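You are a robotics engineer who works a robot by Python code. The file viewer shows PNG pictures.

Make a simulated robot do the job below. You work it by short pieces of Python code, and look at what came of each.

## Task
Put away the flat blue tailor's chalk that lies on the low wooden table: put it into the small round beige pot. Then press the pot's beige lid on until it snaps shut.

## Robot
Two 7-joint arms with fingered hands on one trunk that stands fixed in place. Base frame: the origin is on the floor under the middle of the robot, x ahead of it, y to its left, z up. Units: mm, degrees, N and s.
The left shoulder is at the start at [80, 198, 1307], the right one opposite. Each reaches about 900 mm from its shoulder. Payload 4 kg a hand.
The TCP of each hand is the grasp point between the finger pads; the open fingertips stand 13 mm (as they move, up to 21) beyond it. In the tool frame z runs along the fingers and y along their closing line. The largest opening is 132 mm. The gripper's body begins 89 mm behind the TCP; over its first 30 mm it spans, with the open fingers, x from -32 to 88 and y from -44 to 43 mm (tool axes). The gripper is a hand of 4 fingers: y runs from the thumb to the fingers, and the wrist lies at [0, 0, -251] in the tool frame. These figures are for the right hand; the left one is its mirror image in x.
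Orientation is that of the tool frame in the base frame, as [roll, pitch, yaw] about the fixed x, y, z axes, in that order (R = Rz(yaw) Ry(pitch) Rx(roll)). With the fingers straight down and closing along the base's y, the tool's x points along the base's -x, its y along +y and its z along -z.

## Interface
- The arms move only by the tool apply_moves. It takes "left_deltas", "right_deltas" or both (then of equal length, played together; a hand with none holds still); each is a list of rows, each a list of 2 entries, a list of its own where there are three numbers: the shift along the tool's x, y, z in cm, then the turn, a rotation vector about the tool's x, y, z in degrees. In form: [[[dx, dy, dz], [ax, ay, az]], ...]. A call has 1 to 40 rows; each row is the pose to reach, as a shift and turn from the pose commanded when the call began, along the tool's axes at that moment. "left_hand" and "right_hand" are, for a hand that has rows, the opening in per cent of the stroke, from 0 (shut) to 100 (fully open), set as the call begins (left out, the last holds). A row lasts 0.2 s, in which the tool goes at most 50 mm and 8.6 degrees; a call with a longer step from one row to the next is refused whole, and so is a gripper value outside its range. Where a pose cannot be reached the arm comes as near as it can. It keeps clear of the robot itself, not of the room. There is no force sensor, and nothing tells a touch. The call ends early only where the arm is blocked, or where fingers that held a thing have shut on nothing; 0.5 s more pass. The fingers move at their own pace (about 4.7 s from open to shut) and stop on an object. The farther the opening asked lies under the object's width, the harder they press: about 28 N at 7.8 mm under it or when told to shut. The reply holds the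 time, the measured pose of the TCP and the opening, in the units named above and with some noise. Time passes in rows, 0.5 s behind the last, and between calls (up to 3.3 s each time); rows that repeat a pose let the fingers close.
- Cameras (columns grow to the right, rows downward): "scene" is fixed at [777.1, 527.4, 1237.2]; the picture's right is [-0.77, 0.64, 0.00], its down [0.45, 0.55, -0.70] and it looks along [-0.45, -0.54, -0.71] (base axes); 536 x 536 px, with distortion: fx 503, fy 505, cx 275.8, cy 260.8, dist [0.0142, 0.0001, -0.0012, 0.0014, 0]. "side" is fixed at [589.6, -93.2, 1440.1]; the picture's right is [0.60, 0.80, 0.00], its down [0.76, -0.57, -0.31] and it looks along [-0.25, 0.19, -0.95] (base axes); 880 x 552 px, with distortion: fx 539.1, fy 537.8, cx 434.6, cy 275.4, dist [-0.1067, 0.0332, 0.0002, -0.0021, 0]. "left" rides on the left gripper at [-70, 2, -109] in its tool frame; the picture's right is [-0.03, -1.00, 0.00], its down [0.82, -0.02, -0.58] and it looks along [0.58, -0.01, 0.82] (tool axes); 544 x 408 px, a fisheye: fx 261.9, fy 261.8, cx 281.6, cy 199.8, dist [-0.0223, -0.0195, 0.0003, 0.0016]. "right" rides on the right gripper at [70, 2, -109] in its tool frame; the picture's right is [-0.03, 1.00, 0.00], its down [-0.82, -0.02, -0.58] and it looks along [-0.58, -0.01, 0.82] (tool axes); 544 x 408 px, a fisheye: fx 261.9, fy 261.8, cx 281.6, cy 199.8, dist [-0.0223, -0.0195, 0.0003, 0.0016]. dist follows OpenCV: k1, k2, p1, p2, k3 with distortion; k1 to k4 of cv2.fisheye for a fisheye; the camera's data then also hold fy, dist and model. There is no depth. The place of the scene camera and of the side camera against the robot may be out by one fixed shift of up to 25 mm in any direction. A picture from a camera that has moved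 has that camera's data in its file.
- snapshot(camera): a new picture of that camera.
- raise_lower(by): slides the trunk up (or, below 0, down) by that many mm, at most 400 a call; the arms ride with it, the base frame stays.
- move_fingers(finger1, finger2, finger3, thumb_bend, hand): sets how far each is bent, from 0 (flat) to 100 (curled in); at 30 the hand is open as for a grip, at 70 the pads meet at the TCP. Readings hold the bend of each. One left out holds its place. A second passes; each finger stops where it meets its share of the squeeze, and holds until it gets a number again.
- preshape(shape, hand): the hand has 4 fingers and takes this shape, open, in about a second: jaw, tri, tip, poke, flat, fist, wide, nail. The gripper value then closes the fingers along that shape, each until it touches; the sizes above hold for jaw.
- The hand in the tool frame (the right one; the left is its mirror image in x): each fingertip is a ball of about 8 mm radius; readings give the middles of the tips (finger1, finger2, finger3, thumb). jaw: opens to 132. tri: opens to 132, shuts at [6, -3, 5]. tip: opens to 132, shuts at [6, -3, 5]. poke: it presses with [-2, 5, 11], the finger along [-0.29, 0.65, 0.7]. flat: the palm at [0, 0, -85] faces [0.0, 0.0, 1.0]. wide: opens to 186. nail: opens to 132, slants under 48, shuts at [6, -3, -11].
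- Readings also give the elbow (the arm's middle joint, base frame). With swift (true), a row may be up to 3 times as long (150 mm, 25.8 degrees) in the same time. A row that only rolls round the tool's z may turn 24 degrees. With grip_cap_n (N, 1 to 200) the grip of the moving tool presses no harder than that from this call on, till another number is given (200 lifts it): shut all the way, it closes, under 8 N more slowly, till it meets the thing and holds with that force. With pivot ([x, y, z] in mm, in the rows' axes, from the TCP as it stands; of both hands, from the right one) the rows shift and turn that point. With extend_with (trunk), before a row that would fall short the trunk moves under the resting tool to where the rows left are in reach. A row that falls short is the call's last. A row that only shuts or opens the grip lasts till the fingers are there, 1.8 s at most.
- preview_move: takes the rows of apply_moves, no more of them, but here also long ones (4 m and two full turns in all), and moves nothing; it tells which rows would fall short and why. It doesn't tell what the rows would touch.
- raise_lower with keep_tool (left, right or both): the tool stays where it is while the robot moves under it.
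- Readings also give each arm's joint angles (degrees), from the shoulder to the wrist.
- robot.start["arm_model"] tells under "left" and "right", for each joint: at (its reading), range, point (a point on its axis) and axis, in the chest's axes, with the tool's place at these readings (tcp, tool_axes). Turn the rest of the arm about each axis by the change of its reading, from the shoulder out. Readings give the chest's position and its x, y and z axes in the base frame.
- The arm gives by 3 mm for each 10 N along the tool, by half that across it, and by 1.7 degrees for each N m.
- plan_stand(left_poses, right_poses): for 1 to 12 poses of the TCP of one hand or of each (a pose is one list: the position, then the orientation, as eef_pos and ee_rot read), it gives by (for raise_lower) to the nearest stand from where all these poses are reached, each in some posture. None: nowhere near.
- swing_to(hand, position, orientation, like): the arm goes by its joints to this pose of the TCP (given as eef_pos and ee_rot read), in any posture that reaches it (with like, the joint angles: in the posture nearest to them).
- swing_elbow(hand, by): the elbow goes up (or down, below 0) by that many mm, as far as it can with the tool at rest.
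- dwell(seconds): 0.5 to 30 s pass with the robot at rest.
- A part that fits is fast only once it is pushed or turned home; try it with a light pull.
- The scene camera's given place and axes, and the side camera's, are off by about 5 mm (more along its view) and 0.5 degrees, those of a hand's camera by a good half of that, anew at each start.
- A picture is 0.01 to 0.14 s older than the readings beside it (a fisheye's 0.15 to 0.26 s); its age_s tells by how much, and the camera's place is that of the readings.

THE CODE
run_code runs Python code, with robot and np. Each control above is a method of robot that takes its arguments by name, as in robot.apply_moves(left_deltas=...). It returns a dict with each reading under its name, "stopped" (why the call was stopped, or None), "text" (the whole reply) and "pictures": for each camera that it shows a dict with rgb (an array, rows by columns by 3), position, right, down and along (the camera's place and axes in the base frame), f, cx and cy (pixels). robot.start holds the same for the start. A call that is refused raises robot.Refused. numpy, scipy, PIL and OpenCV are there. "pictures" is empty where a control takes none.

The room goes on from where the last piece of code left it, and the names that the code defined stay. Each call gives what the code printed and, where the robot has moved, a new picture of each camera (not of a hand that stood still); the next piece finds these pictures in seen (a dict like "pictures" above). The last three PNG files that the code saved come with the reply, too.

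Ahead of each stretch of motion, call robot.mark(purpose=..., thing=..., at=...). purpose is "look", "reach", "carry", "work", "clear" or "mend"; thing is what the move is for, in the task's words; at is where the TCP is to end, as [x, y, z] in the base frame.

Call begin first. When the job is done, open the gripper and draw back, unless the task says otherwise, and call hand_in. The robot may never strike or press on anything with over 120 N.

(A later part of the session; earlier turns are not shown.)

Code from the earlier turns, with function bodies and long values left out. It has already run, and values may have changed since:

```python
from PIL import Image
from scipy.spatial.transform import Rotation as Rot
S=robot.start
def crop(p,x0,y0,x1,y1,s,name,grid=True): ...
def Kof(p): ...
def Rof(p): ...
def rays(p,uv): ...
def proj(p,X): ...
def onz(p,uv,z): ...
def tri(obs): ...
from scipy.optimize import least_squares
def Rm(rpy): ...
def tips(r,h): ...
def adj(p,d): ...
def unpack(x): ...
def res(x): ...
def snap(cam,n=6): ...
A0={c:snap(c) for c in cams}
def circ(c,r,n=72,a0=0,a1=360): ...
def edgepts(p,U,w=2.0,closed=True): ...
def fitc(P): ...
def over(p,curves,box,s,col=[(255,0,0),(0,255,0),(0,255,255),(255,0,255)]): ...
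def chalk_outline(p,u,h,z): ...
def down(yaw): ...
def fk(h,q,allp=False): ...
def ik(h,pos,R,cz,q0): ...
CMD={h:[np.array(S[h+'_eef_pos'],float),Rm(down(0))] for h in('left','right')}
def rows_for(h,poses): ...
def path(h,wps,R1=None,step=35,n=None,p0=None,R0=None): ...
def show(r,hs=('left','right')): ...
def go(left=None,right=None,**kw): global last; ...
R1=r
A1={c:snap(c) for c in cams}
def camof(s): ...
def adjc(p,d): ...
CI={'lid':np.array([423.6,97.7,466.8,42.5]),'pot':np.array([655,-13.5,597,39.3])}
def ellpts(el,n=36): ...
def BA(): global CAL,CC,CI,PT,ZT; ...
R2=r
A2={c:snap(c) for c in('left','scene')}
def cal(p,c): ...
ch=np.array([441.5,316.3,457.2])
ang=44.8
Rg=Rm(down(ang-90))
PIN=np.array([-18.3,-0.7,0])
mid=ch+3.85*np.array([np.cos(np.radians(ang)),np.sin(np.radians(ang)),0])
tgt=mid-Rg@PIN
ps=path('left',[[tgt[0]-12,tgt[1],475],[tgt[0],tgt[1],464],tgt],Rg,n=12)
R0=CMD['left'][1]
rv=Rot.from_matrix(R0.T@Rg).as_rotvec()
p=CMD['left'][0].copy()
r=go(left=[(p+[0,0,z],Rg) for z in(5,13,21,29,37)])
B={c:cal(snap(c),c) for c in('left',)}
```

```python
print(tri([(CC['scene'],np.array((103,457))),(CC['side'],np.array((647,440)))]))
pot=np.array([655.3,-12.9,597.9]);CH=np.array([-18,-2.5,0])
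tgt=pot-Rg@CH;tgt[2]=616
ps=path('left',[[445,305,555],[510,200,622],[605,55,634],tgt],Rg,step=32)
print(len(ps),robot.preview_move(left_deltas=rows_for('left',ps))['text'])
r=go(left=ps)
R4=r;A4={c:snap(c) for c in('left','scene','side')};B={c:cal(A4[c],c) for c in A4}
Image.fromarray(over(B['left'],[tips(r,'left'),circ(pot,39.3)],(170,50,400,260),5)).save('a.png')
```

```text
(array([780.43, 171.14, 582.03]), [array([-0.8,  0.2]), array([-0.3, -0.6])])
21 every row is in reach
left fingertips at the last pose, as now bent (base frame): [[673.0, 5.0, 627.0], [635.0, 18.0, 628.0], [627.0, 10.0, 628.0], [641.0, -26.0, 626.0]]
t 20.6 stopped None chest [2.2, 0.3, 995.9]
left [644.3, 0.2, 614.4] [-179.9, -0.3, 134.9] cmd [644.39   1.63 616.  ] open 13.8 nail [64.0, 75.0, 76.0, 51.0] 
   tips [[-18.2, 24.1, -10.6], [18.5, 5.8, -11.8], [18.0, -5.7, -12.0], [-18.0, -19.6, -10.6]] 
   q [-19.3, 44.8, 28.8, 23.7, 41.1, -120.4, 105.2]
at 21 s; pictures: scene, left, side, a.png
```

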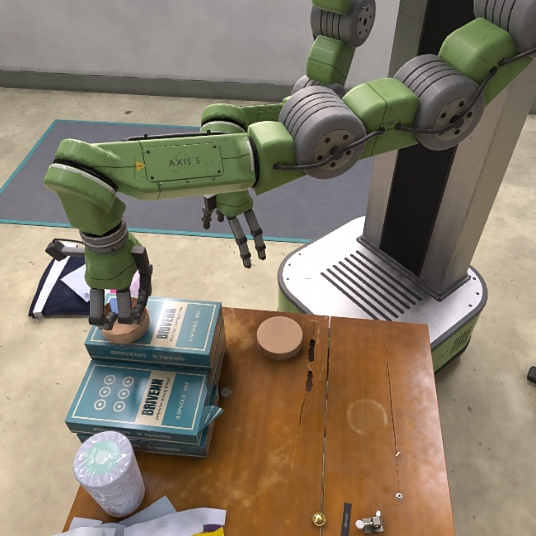

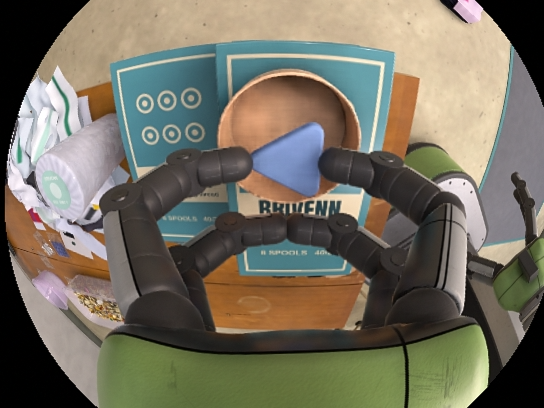

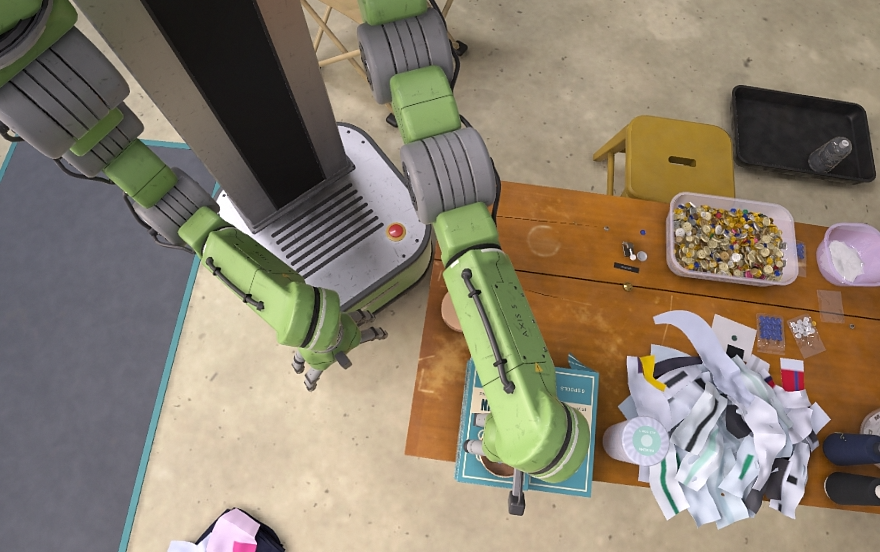

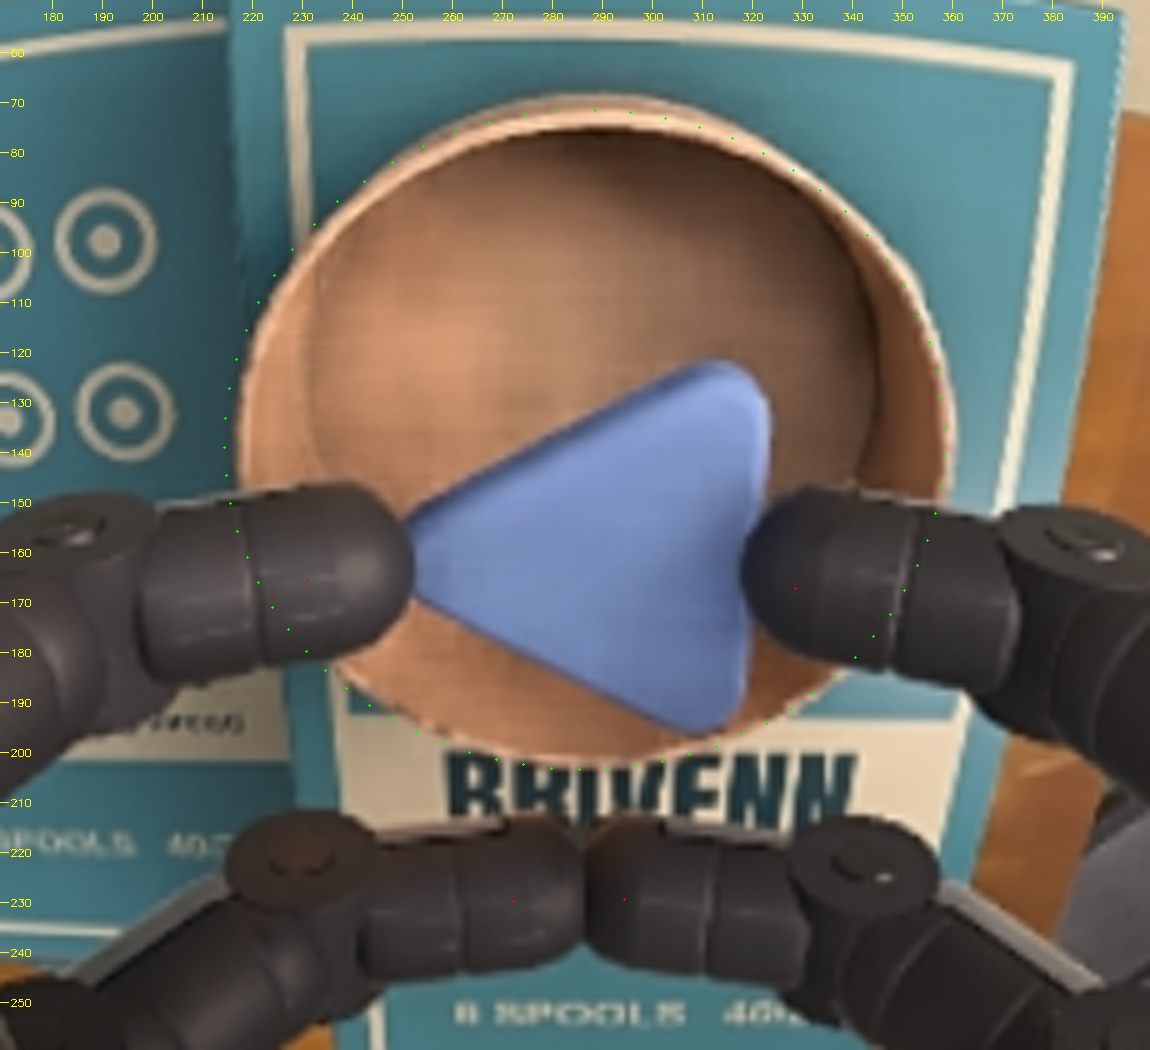

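```python
p=CMD['left'][0].copy()
r=go(left=path('left',[[p[0],p[1],600]],n=3))
R5=r;A5={c:snap(c) for c in('left','scene')}
r=go(left=[(CMD['left'][0],Rg)],left_hand=41/1.32)
R6=r;A6={c:snap(c) for c in('left','scene')};B={c:cal(A6[c],c) for c in A6}
Image.fromarray(over(B['left'],[tips(r,'left'),circ(pot,39.3)],(170,50,400,260),5)).save('a.png')
Image.fromarray(over(B['scene'],[tips(r,'left'),circ(pot,39.3)],(70,270,180,360),9)).save('b.png')
```

```text
t 22.3 stopped None chest [2.2, 0.3, 995.9]
left [644.1, 1.6, 599.5] [-179.9, -0.2, 134.9] cmd [644.39   1.63 600.  ] open 10.9 nail [66.0, 75.0, 75.0, 52.0] 
   tips [[-17.9, 22.1, -9.7], [18.1, 5.5, -11.5], [17.5, -5.9, -10.7], [-18.6, -19.3, -9.9]] 
   q [-19.2, 44.5, 27.1, 24.1, 39.6, -117.7, 103.7]
t 23.9 stopped None chest [2.2, 0.3, 995.9]
left [644.2, 1.5, 599.8] [-179.9, -0.2, 134.9] cmd [644.39   1.63 600.  ] open 41.5 nail [61.0, 61.0, 61.0, 46.0] 
   tips [[-17.7, 29.6, -10.0], [17.9, 28.7, -10.3], [18.5, -28.5, -10.8], [-18.1, -28.4, -10.9]] 
   q [-19.2, 44.5, 27.0, 24.1, 39.6, -117.7, 103.7]
at 24 s; pictures: scene, left, side, a.png, b.png
```

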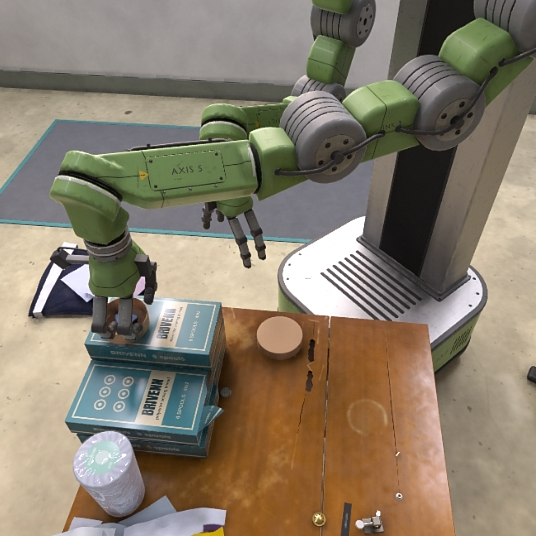

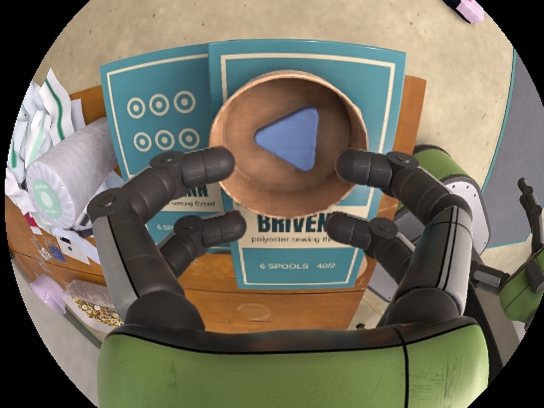

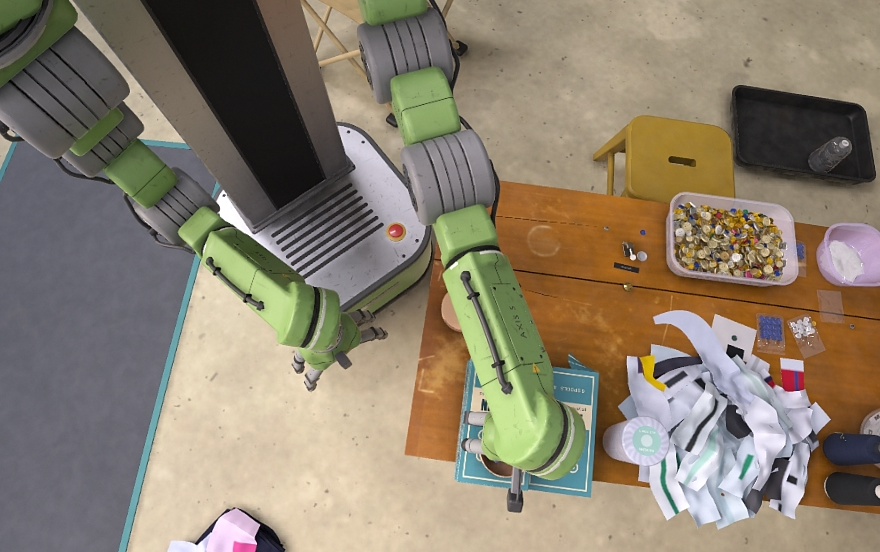

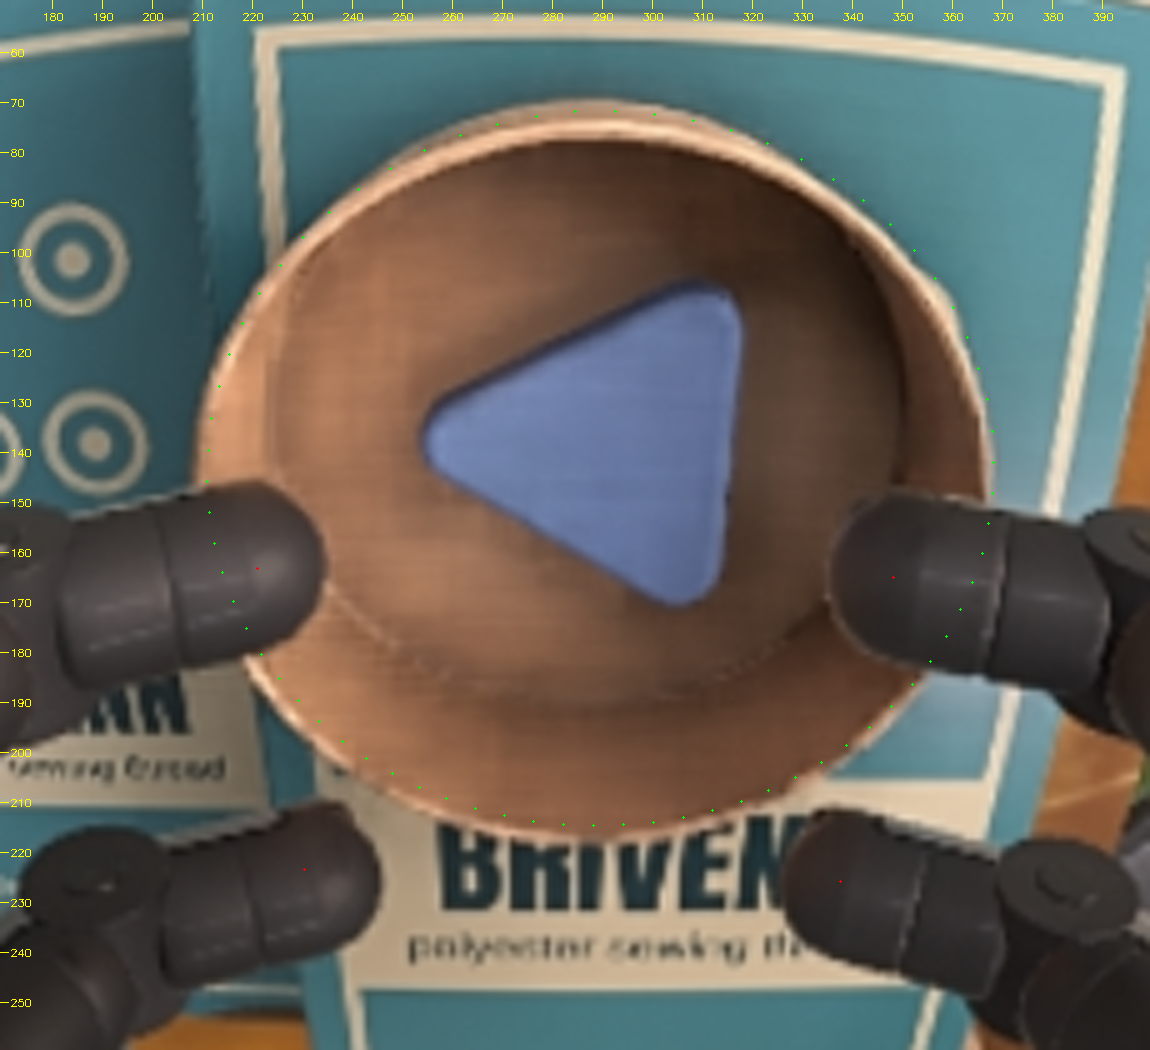

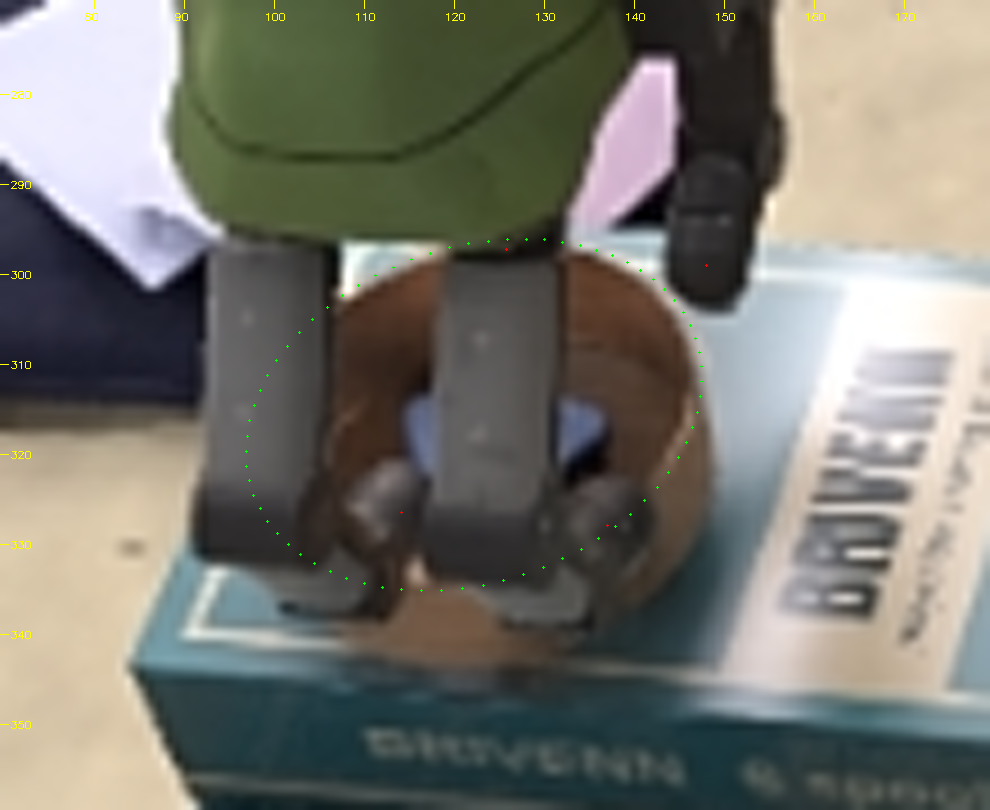

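```python
p=CMD['left'][0].copy()
lid=CI['lid'][:3].copy();Rl=Rm(down(-65))
up=path('left',[[p[0]-4,p[1]+2,630]],n=3)
ps=path('left',[[560,45,626],[462,90,606],[lid[0],lid[1],560],[lid[0],lid[1],515]],Rl,p0=up[-1][0],n=16)
print([q.round().tolist() for q,_ in ps])
pv=robot.preview_move(left_deltas=rows_for('left',up+ps+[(np.array([lid[0],lid[1],465]),Rl)]))['text'];print(pv)
assert 'every row is in reach' in pv
robot.mark(purpose='clear',thing="flat blue tailor's chalk",at=up[-1][0].tolist())
r=go(left=up)
R7=r;A7={c:snap(c) for c in('left','scene')}
robot.mark(purpose='reach',thing="pot's beige lid",at=[float(lid[0]),float(lid[1]),466.0])
r=go(left=ps,left_hand=100,grip_cap_n=200)
r=robot.preshape(shape='jaw',hand='left');show(r,['left'])
R8=r;A8={c:snap(c) for c in('left','scene','side')};B={c:cal(A8[c],c) for c in A8}
Image.fromarray(over(B['left'],[tips(r,'left'),circ(lid,42.4)],(120,20,450,260),4)).save('a.png')
```

```text
[[633.0, 8.0, 630.0], [622.0, 13.0, 630.0], [607.0, 21.0, 629.0], [590.0, 30.0, 628.0], [570.0, 40.0, 627.0], [549.0, 50.0, 625.0], [526.0, 62.0, 622.0], [503.0, 73.0, 618.0], [480.0, 83.0, 613.0], [458.0, 91.0, 604.0], [440.0, 96.0, 589.0], [427.0, 98.0, 571.0], [424.0, 99.0, 552.0], [424.0, 99.0, 536.0], [424.0, 99.0, 523.0], [424.0, 99.0, 515.0]]
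every row is in reach
left fingertips at the last pose, as now bent (base frame): [[459.0, 95.0, 475.0], [442.0, 128.0, 475.0], [390.0, 103.0, 475.0], [405.0, 70.0, 476.0]]
t 24.9 stopped None chest [2.1, 0.3, 995.9]
left [640.7, 2.4, 627.9] [-180.0, -0.2, 134.9] cmd [640.39   3.63 630.  ] open 41.0 nail [61.0, 61.0, 61.0, 46.0] 
   tips [[-17.8, 28.8, -10.3], [17.9, 28.7, -10.3], [18.5, -28.5, -10.8], [-18.1, -28.4, -10.9]] 
   q [-19.1, 42.0, 34.1, 23.5, 43.1, -123.8, 107.1]
t 28.6 stopped None chest [0.3, 0.6, 997.5]
left [423.1, 100.9, 516.5] [-179.7, -0.1, 115.0] cmd [424.49  99.   515.  ] open 132.0 nail [30.0, 30.0, 30.0, 30.0] 
   tips [[-18.5, 73.8, 4.7], [17.4, 74.1, 4.9], [18.4, -73.6, 6.7], [-18.5, -74.3, 6.0]] 
   q [-15.8, -26.5, 61.7, 68.5, 47.5, -130.7, 88.2]
t 29.5 stopped None chest [0.3, 0.5, 997.5]
left [423.1, 100.7, 516.8] [-179.7, -0.2, 115.0] cmd [424.49  99.   515.  ] open 132.0 jaw [30.0, 30.0, 30.0, 30.0] 
   tips [[-18.5, 73.8, 4.7], [17.4, 74.1, 4.9], [18.4, -73.6, 6.7], [-18.5, -74.3, 6.0]] 
   q [-15.9, -26.5, 61.7, 68.5, 47.5, -130.7, 88.2]
at 29 s; pictures: scene, left, side, a.png
```

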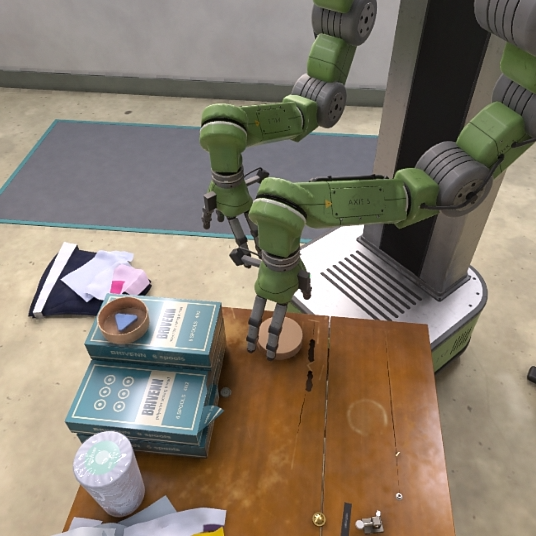

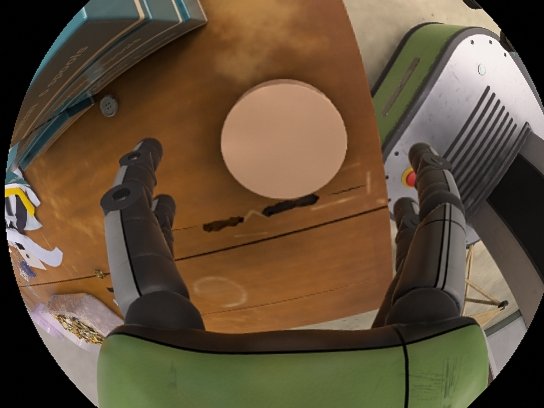

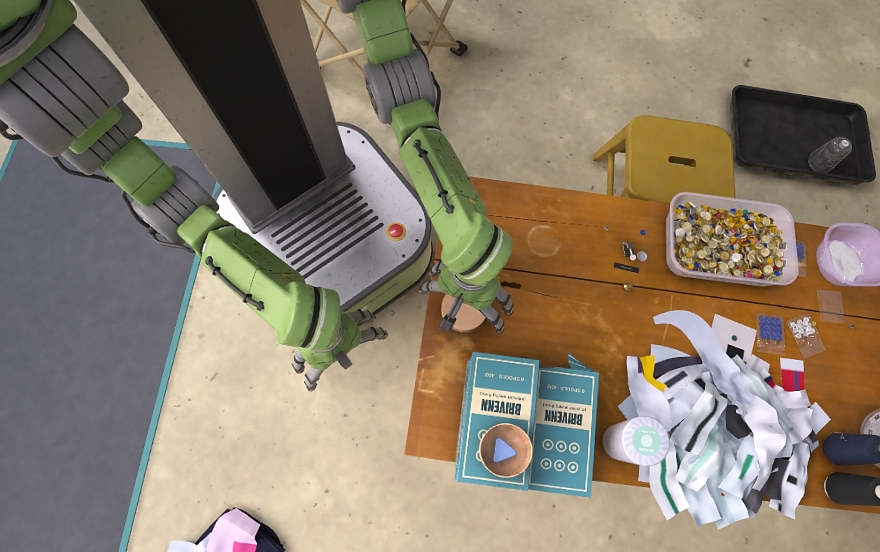

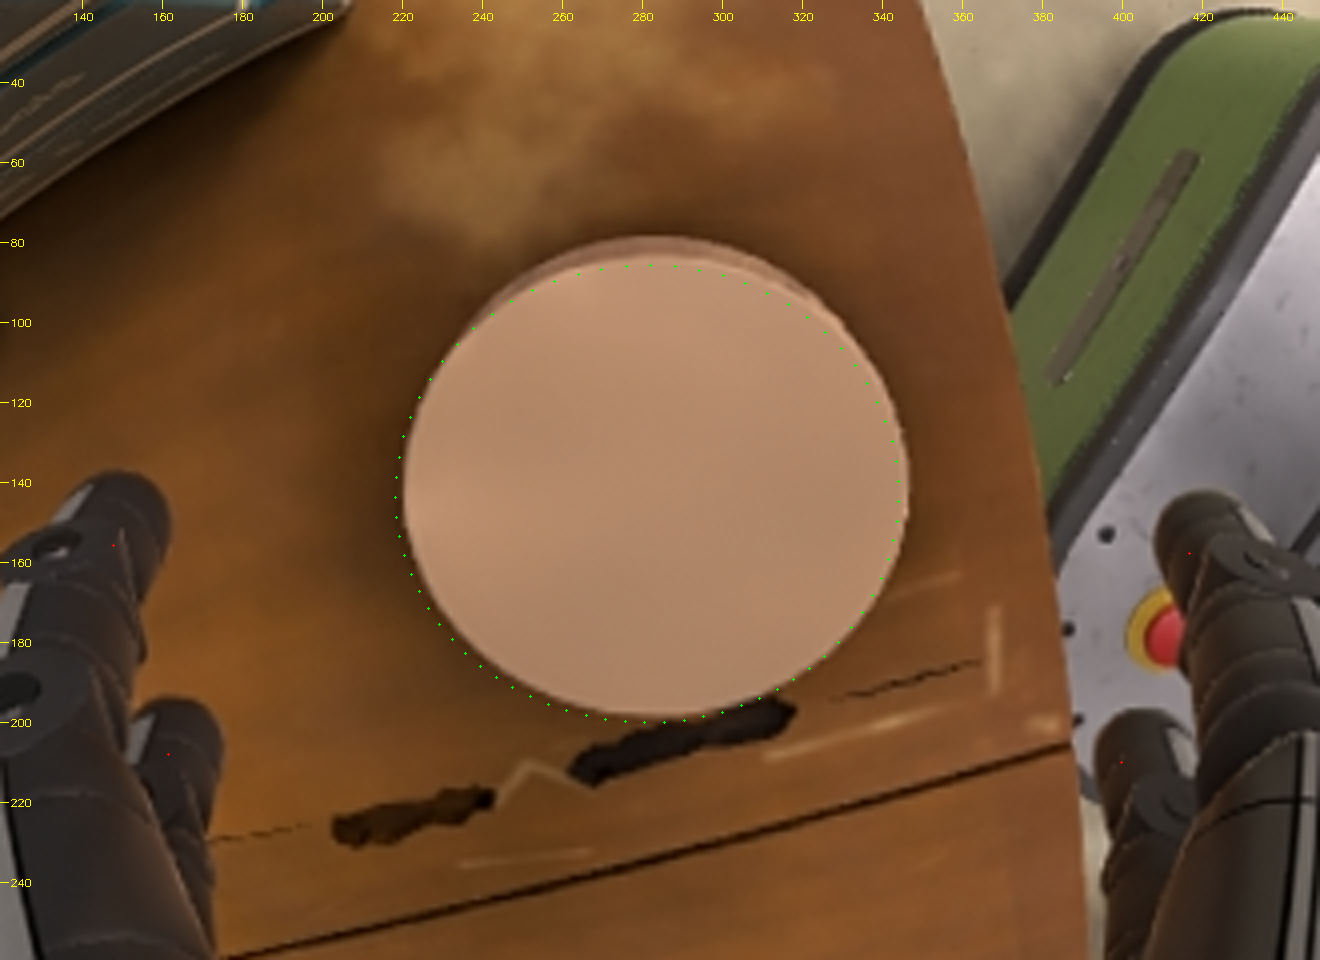

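```python
shots={0:(S,A0['left']),1:(R1,A1['left']),2:(R2,A2['left']),4:(R4,A4['left']),5:(R5,A5['left']),6:(R6,A6['left']),7:(R7,A7['left']),8:(R8,A8['left'])}
for k,(r,p) in shots.items():
    R=Rm(r['left_ee_rot']);P,Rq=fk('left',np.array(r['left_joint angles']));Ca=np.array(r['chest axes']).T
    print(k,R.T@(p['position']-r['left_eef_pos']),100*R.T@p['along'],100*R.T@p['right'],' fk-eef',Ca@P+r['chest position']-r['left_eef_pos'],r['chest axes'][2])
# camera in tool frame, from shot 1
R=Rm(R1['left_ee_rot']);c=cal(A1['left'],'left')
CT=dict(c);CT['position']=R.T@(c['position']-R1['left_eef_pos'])
for k in('right','down','along'):CT[k]=R.T@c[k]
print(CT['position'])
def intool(p): q=dict(CT);q['rgb']=p['rgb'];return q
def fromtcp(r,p):
    R=Rm(r['left_ee_rot']);q=intool(p);q['position']=np.array(r['left_eef_pos'])+R@CT['position']
    for k in('right','down','along'):q[k]=R@CT[k]
    return q
def fit3(p,e,rad,c0):
    f=lambda x:np.linalg.norm(onz(p,e,x[2])[:,:2]-x[:2],axis=1)-rad
    o=least_squares(f,c0,loss='soft_l1',f_scale=0.2);return o.x,round(np.median(abs(f(o.x))),2)
q=fromtcp(R8,A8['left']);e,_=edgepts(q,proj(B['left'],circ(lid,42.4))+[2.3,-2.3],2)
print('lid',fit3(q,e,42.4,lid),fit3(B['left'],e,42.4,lid))
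ims=[]
for k in(4,5,6,7):
    ims.append(over(fromtcp(*shots[k]),[circ(pot,39.3)],(195,55,385,230),4))
Image.fromarray(np.vstack([np.hstack(ims[:2]),np.hstack(ims[2:])])).save('a.png')
```

```text
0 [ -69.3     1.72 -107.1 ] [57.78 -1.57 81.61] [ -2.68 -99.97  -0.03]  fk-eef [-1.39  0.48  0.55] [0.0011, 0.0002, 1.0]
1 [ -67.41    2.92 -107.22] [57.71 -1.39 81.67] [ -2.68 -99.97   0.2 ]  fk-eef [-0.96 -0.16  0.08] [0.0011, 0.0002, 1.0]
2 [ -68.18    2.42 -108.5 ] [57.69 -1.18 81.68] [ -2.55 -99.97   0.36]  fk-eef [-1.24  0.88  0.11] [0.001, 0.0003, 1.0]
4 [ -68.38    1.28 -106.86] [57.57 -1.34 81.76] [ -2.45 -99.97   0.09]  fk-eef [-1.13  0.66  0.6 ] [0.0023, -0.0005, 1.0]
5 [ -67.78    1.77 -108.44] [57.65 -1.29 81.7 ] [ -2.37 -99.97   0.1 ]  fk-eef [-1.04  0.28  0.33] [0.0023, -0.0005, 1.0]
6 [ -67.78    1.77 -108.34] [57.66 -1.28 81.7 ] [ -2.37 -99.97   0.1 ]  fk-eef [-1.59  0.54 -0.8 ] [0.0023, -0.0005, 1.0]
7 [ -68.35    2.1  -109.14] [57.58 -1.45 81.75] [ -2.5  -99.97  -0.01]  fk-eef [-2.02  2.17  1.35] [0.0022, -0.0005, 1.0]
8 [ -69.57    0.37 -106.95] [57.62 -1.05 81.73] [ -2.16 -99.97   0.24]  fk-eef [-2.16 -0.43  0.02] [0.0012, -0.0001, 1.0]
[ -71.5     4.02 -113.49]
lid (array([424.74,  99.87, 470.76]), np.float64(0.09)) (array([423.79,  96.88, 470.38]), np.float64(0.09))
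at 29 s; pictures: a.png
```

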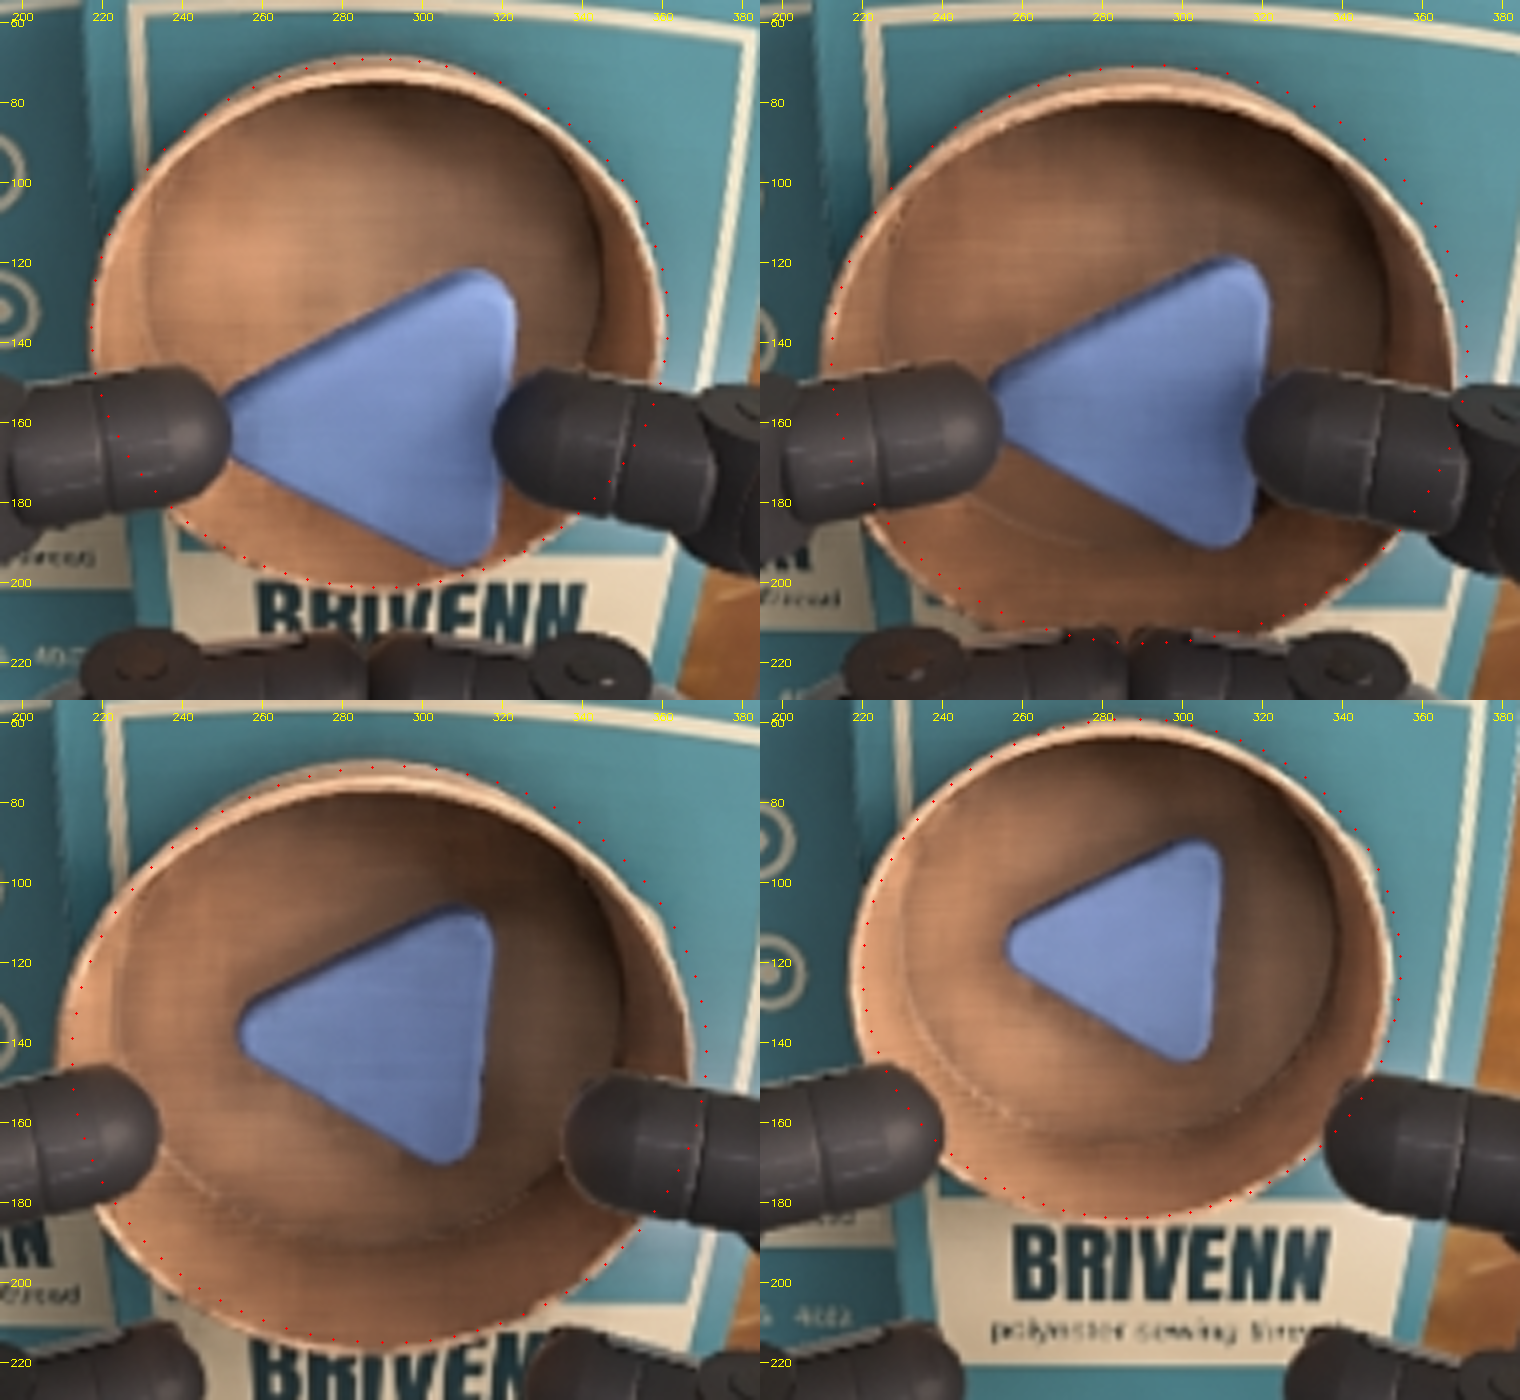

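```python
r=go(left=path('left',[[425.3,98.3,472]],n=6),left_hand=98/1.32)
R9=r;A9={c:snap(c) for c in('left','scene')}
q=fromtcp(R9,A9['left']);e,_=edgepts(q,proj(q,circ([424.7,99.5,470.6],42.4)),4)
print('lid',fit3(q,e,42.4,lid),fit3(cal(A9['left'],'left'),e,42.4,lid),tips(r,'left'))
Image.fromarray(over(q,[tips(r,'left'),circ(fit3(q,e,42.4,lid)[0],42.4)],(120,60,450,300),4)).save('a.png')
```

```text
t 31.1 stopped None chest [0.4, 0.5, 997.5]
left [423.4, 98.0, 471.1] [-179.8, -0.2, 114.9] cmd [425.3  98.3 472. ] open 95.2 jaw [41.0, 41.0, 41.0, 43.0] 
   tips [[-18.2, 56.2, 4.3], [17.9, 56.9, 4.8], [17.6, -57.0, 5.5], [-18.4, -56.9, 5.7]] 
   q [-16.1, -23.3, 54.4, 66.8, 41.6, -121.3, 82.6]
lid (array([423.38,  98.9 , 469.44]), np.float64(0.15)) (array([423.48,  97.65, 470.93]), np.float64(0.15)) [[482.02 105.16 466.54]
 [467.45 138.2  466.16]
 [364.26  89.97 465.86]
 [379.51  57.36 465.53]]
at 31 s; pictures: scene, left, side, a.png
```

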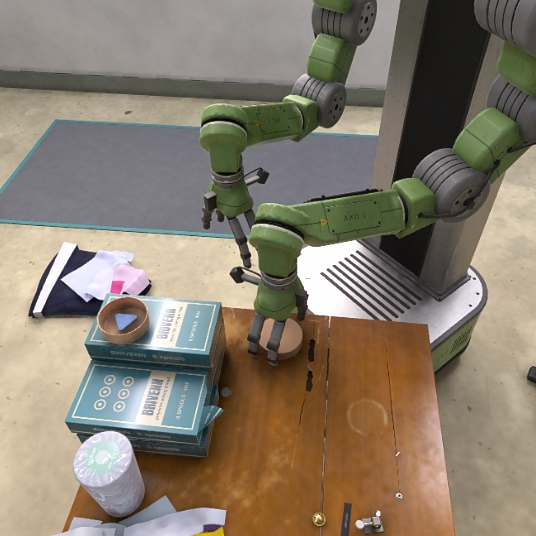

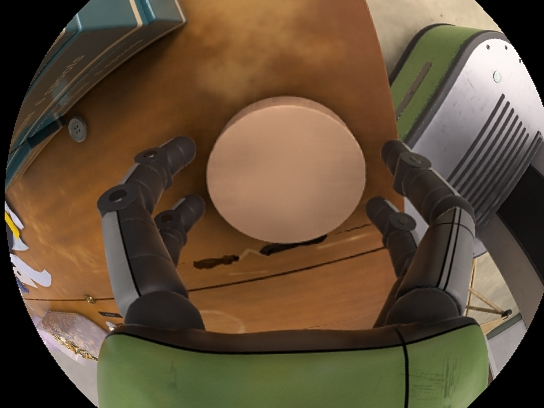

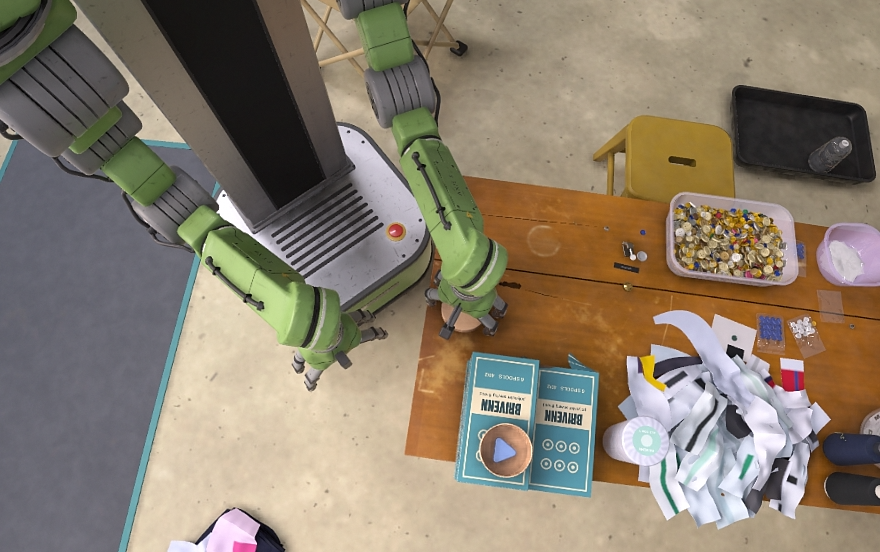

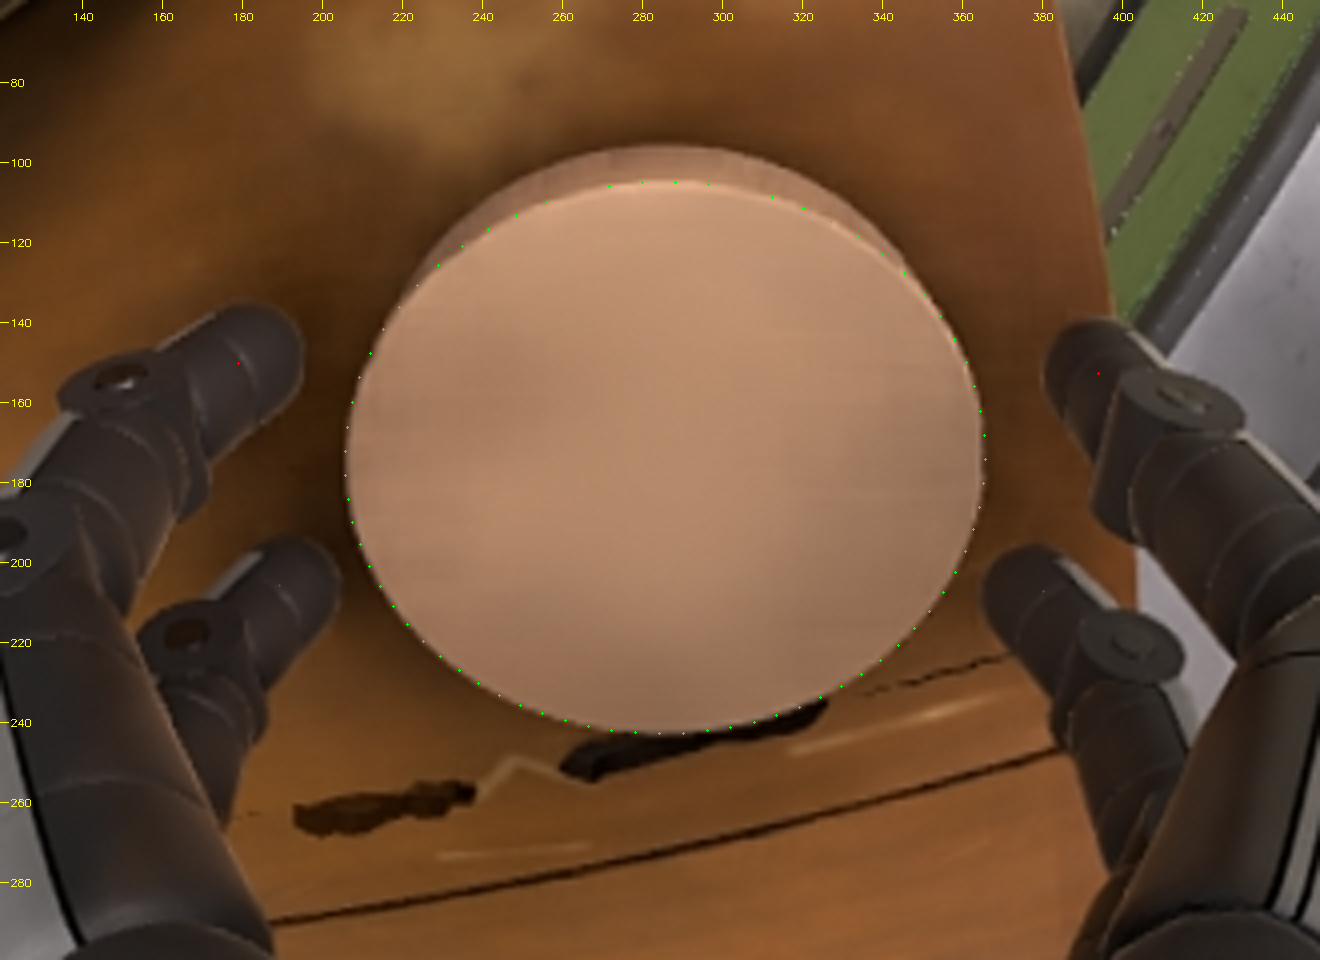

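```python
p=CMD['left'][0].copy()
t=p+[0,0.4,-5.5]
r=go(left=[(p+[0,0.2,-3.5],Rl),(t,Rl),(t,Rl),(t,Rl),(t,Rl)],left_hand=0)
R10=r;A10={c:snap(c) for c in('left','scene')}
q=fromtcp(R10,A10['left']);e,_=edgepts(q,proj(q,circ([423.6,99,470],42.4)),4)
print('lid',fit3(q,e,42.4,lid),fit3(cal(A10['left'],'left'),e,42.4,lid),tips(r,'left'))
Image.fromarray(over(q,[tips(r,'left'),circ(fit3(q,e,42.4,lid)[0],42.4)],(120,60,450,300),4)).save('a.png')
```

```text
t 32.5 stopped None chest [0.3, 0.5, 997.5]
left [423.4, 98.6, 466.2] [-179.9, -0.1, 114.9] cmd [425.3  98.7 466.5] open 74.2 jaw [49.0, 49.0, 47.0, 47.0] 
   tips [[-17.7, 41.8, 5.0], [17.5, 42.6, 5.7], [18.0, -45.0, 4.5], [-18.2, -46.0, 6.0]] 
   q [-16.0, -22.9, 53.6, 66.5, 41.0, -120.2, 81.9]
lid (array([422.53,  98.39, 469.67]), np.float64(0.12)) (array([422.48,  97.  , 470.45]), np.float64(0.1)) [[468.76 100.15 461.1 ]
 [454.66 132.41 460.46]
 [374.99  95.98 461.81]
 [389.33  62.73 460.25]]
at 32 s; pictures: scene, left, side, a.png
```

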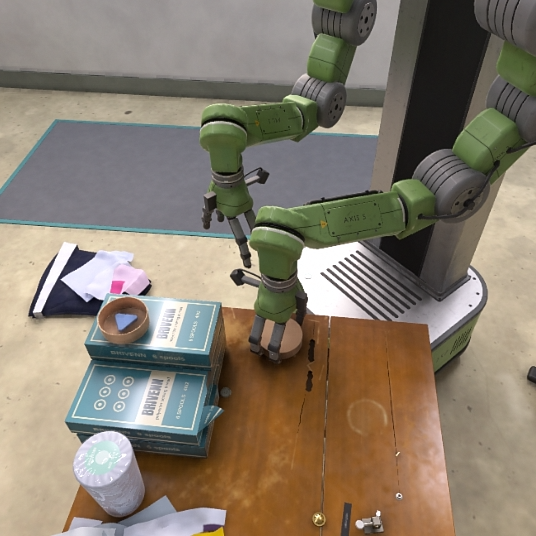

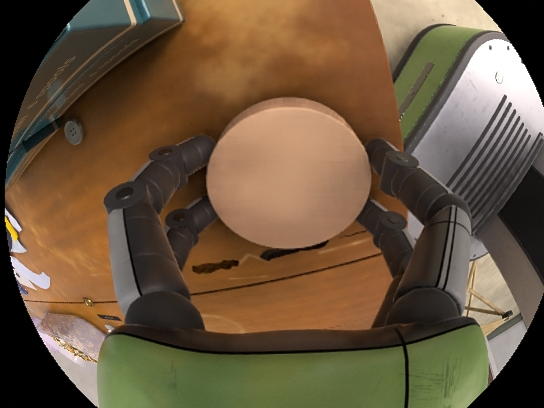

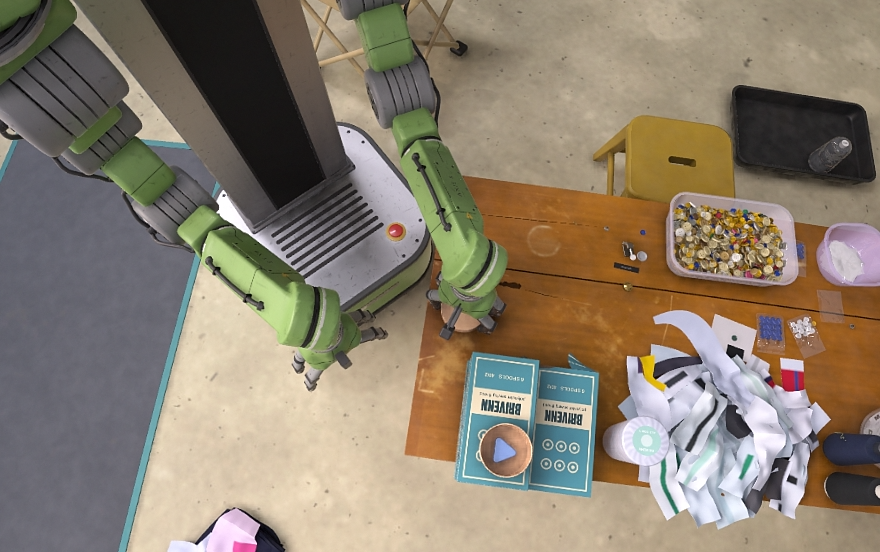

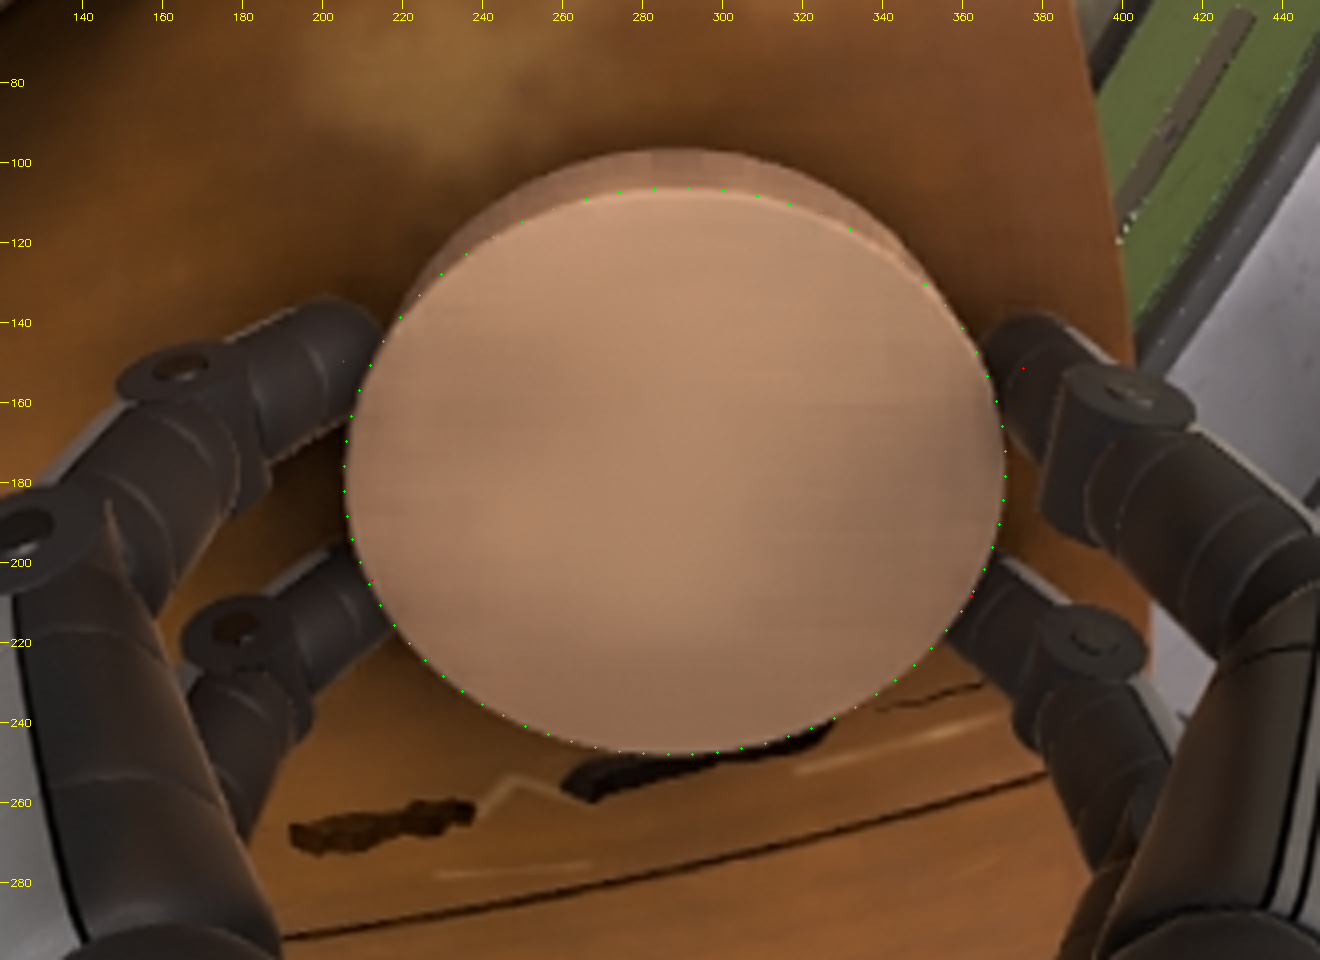

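```python
p=CMD['left'][0].copy()
tgt=np.array([656.3,-11.2,623.5])
robot.mark(purpose='carry',thing="pot's beige lid",at=[656.3,-11.2,602.0])
ps=path('left',[[p[0],p[1],520],[440,92,598],[520,55,630],[625,3,632],tgt],Rg,step=33)
print([q.round().tolist() for q,_ in ps])
pv=robot.preview_move(left_deltas=rows_for('left',ps))['text'];print(pv)
assert 'every row is in reach' in pv
r=go(left=ps)
R11=r;A11={c:snap(c) for c in('left','scene','side')}
crop(A11['left'],90,30,450,300,4,'a.png')
crop(A11['scene'],70,260,180,360,9,'b.png')
```

```text
[[425.0, 99.0, 476.0], [425.0, 99.0, 490.0], [425.0, 99.0, 509.0], [426.0, 99.0, 531.0], [428.0, 97.0, 556.0], [434.0, 95.0, 583.0], [448.0, 88.0, 606.0], [473.0, 77.0, 619.0], [499.0, 65.0, 627.0], [526.0, 52.0, 630.0], [552.0, 39.0, 631.0], [577.0, 27.0, 632.0], [599.0, 16.0, 632.0], [619.0, 6.0, 632.0], [636.0, -2.0, 631.0], [648.0, -8.0, 626.0], [656.0, -11.0, 624.0]]
every row is in reach
left fingertips at the last pose, as now bent (base frame): [[698.0, 5.0, 618.0], [673.0, 32.0, 617.0], [611.0, -30.0, 618.0], [635.0, -57.0, 617.0]]
t 36.4 stopped None chest [3.0, -0.6, 994.7]
left [656.2, -11.4, 623.7] [-179.8, -0.1, 134.7] cmd [656.3 -11.2 623.5] open 68.9 jaw [50.0, 50.0, 49.0, 48.0] 
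   tips [[-18.2, 41.2, 5.0], [18.4, 42.4, 5.6], [18.5, -42.9, 5.8], [-18.6, -43.5, 4.8]] 
   q [-19.8, 52.1, 23.6, 19.6, 39.5, -117.3, 103.9]
at 36 s; pictures: scene, left, side, a.png, b.png
```

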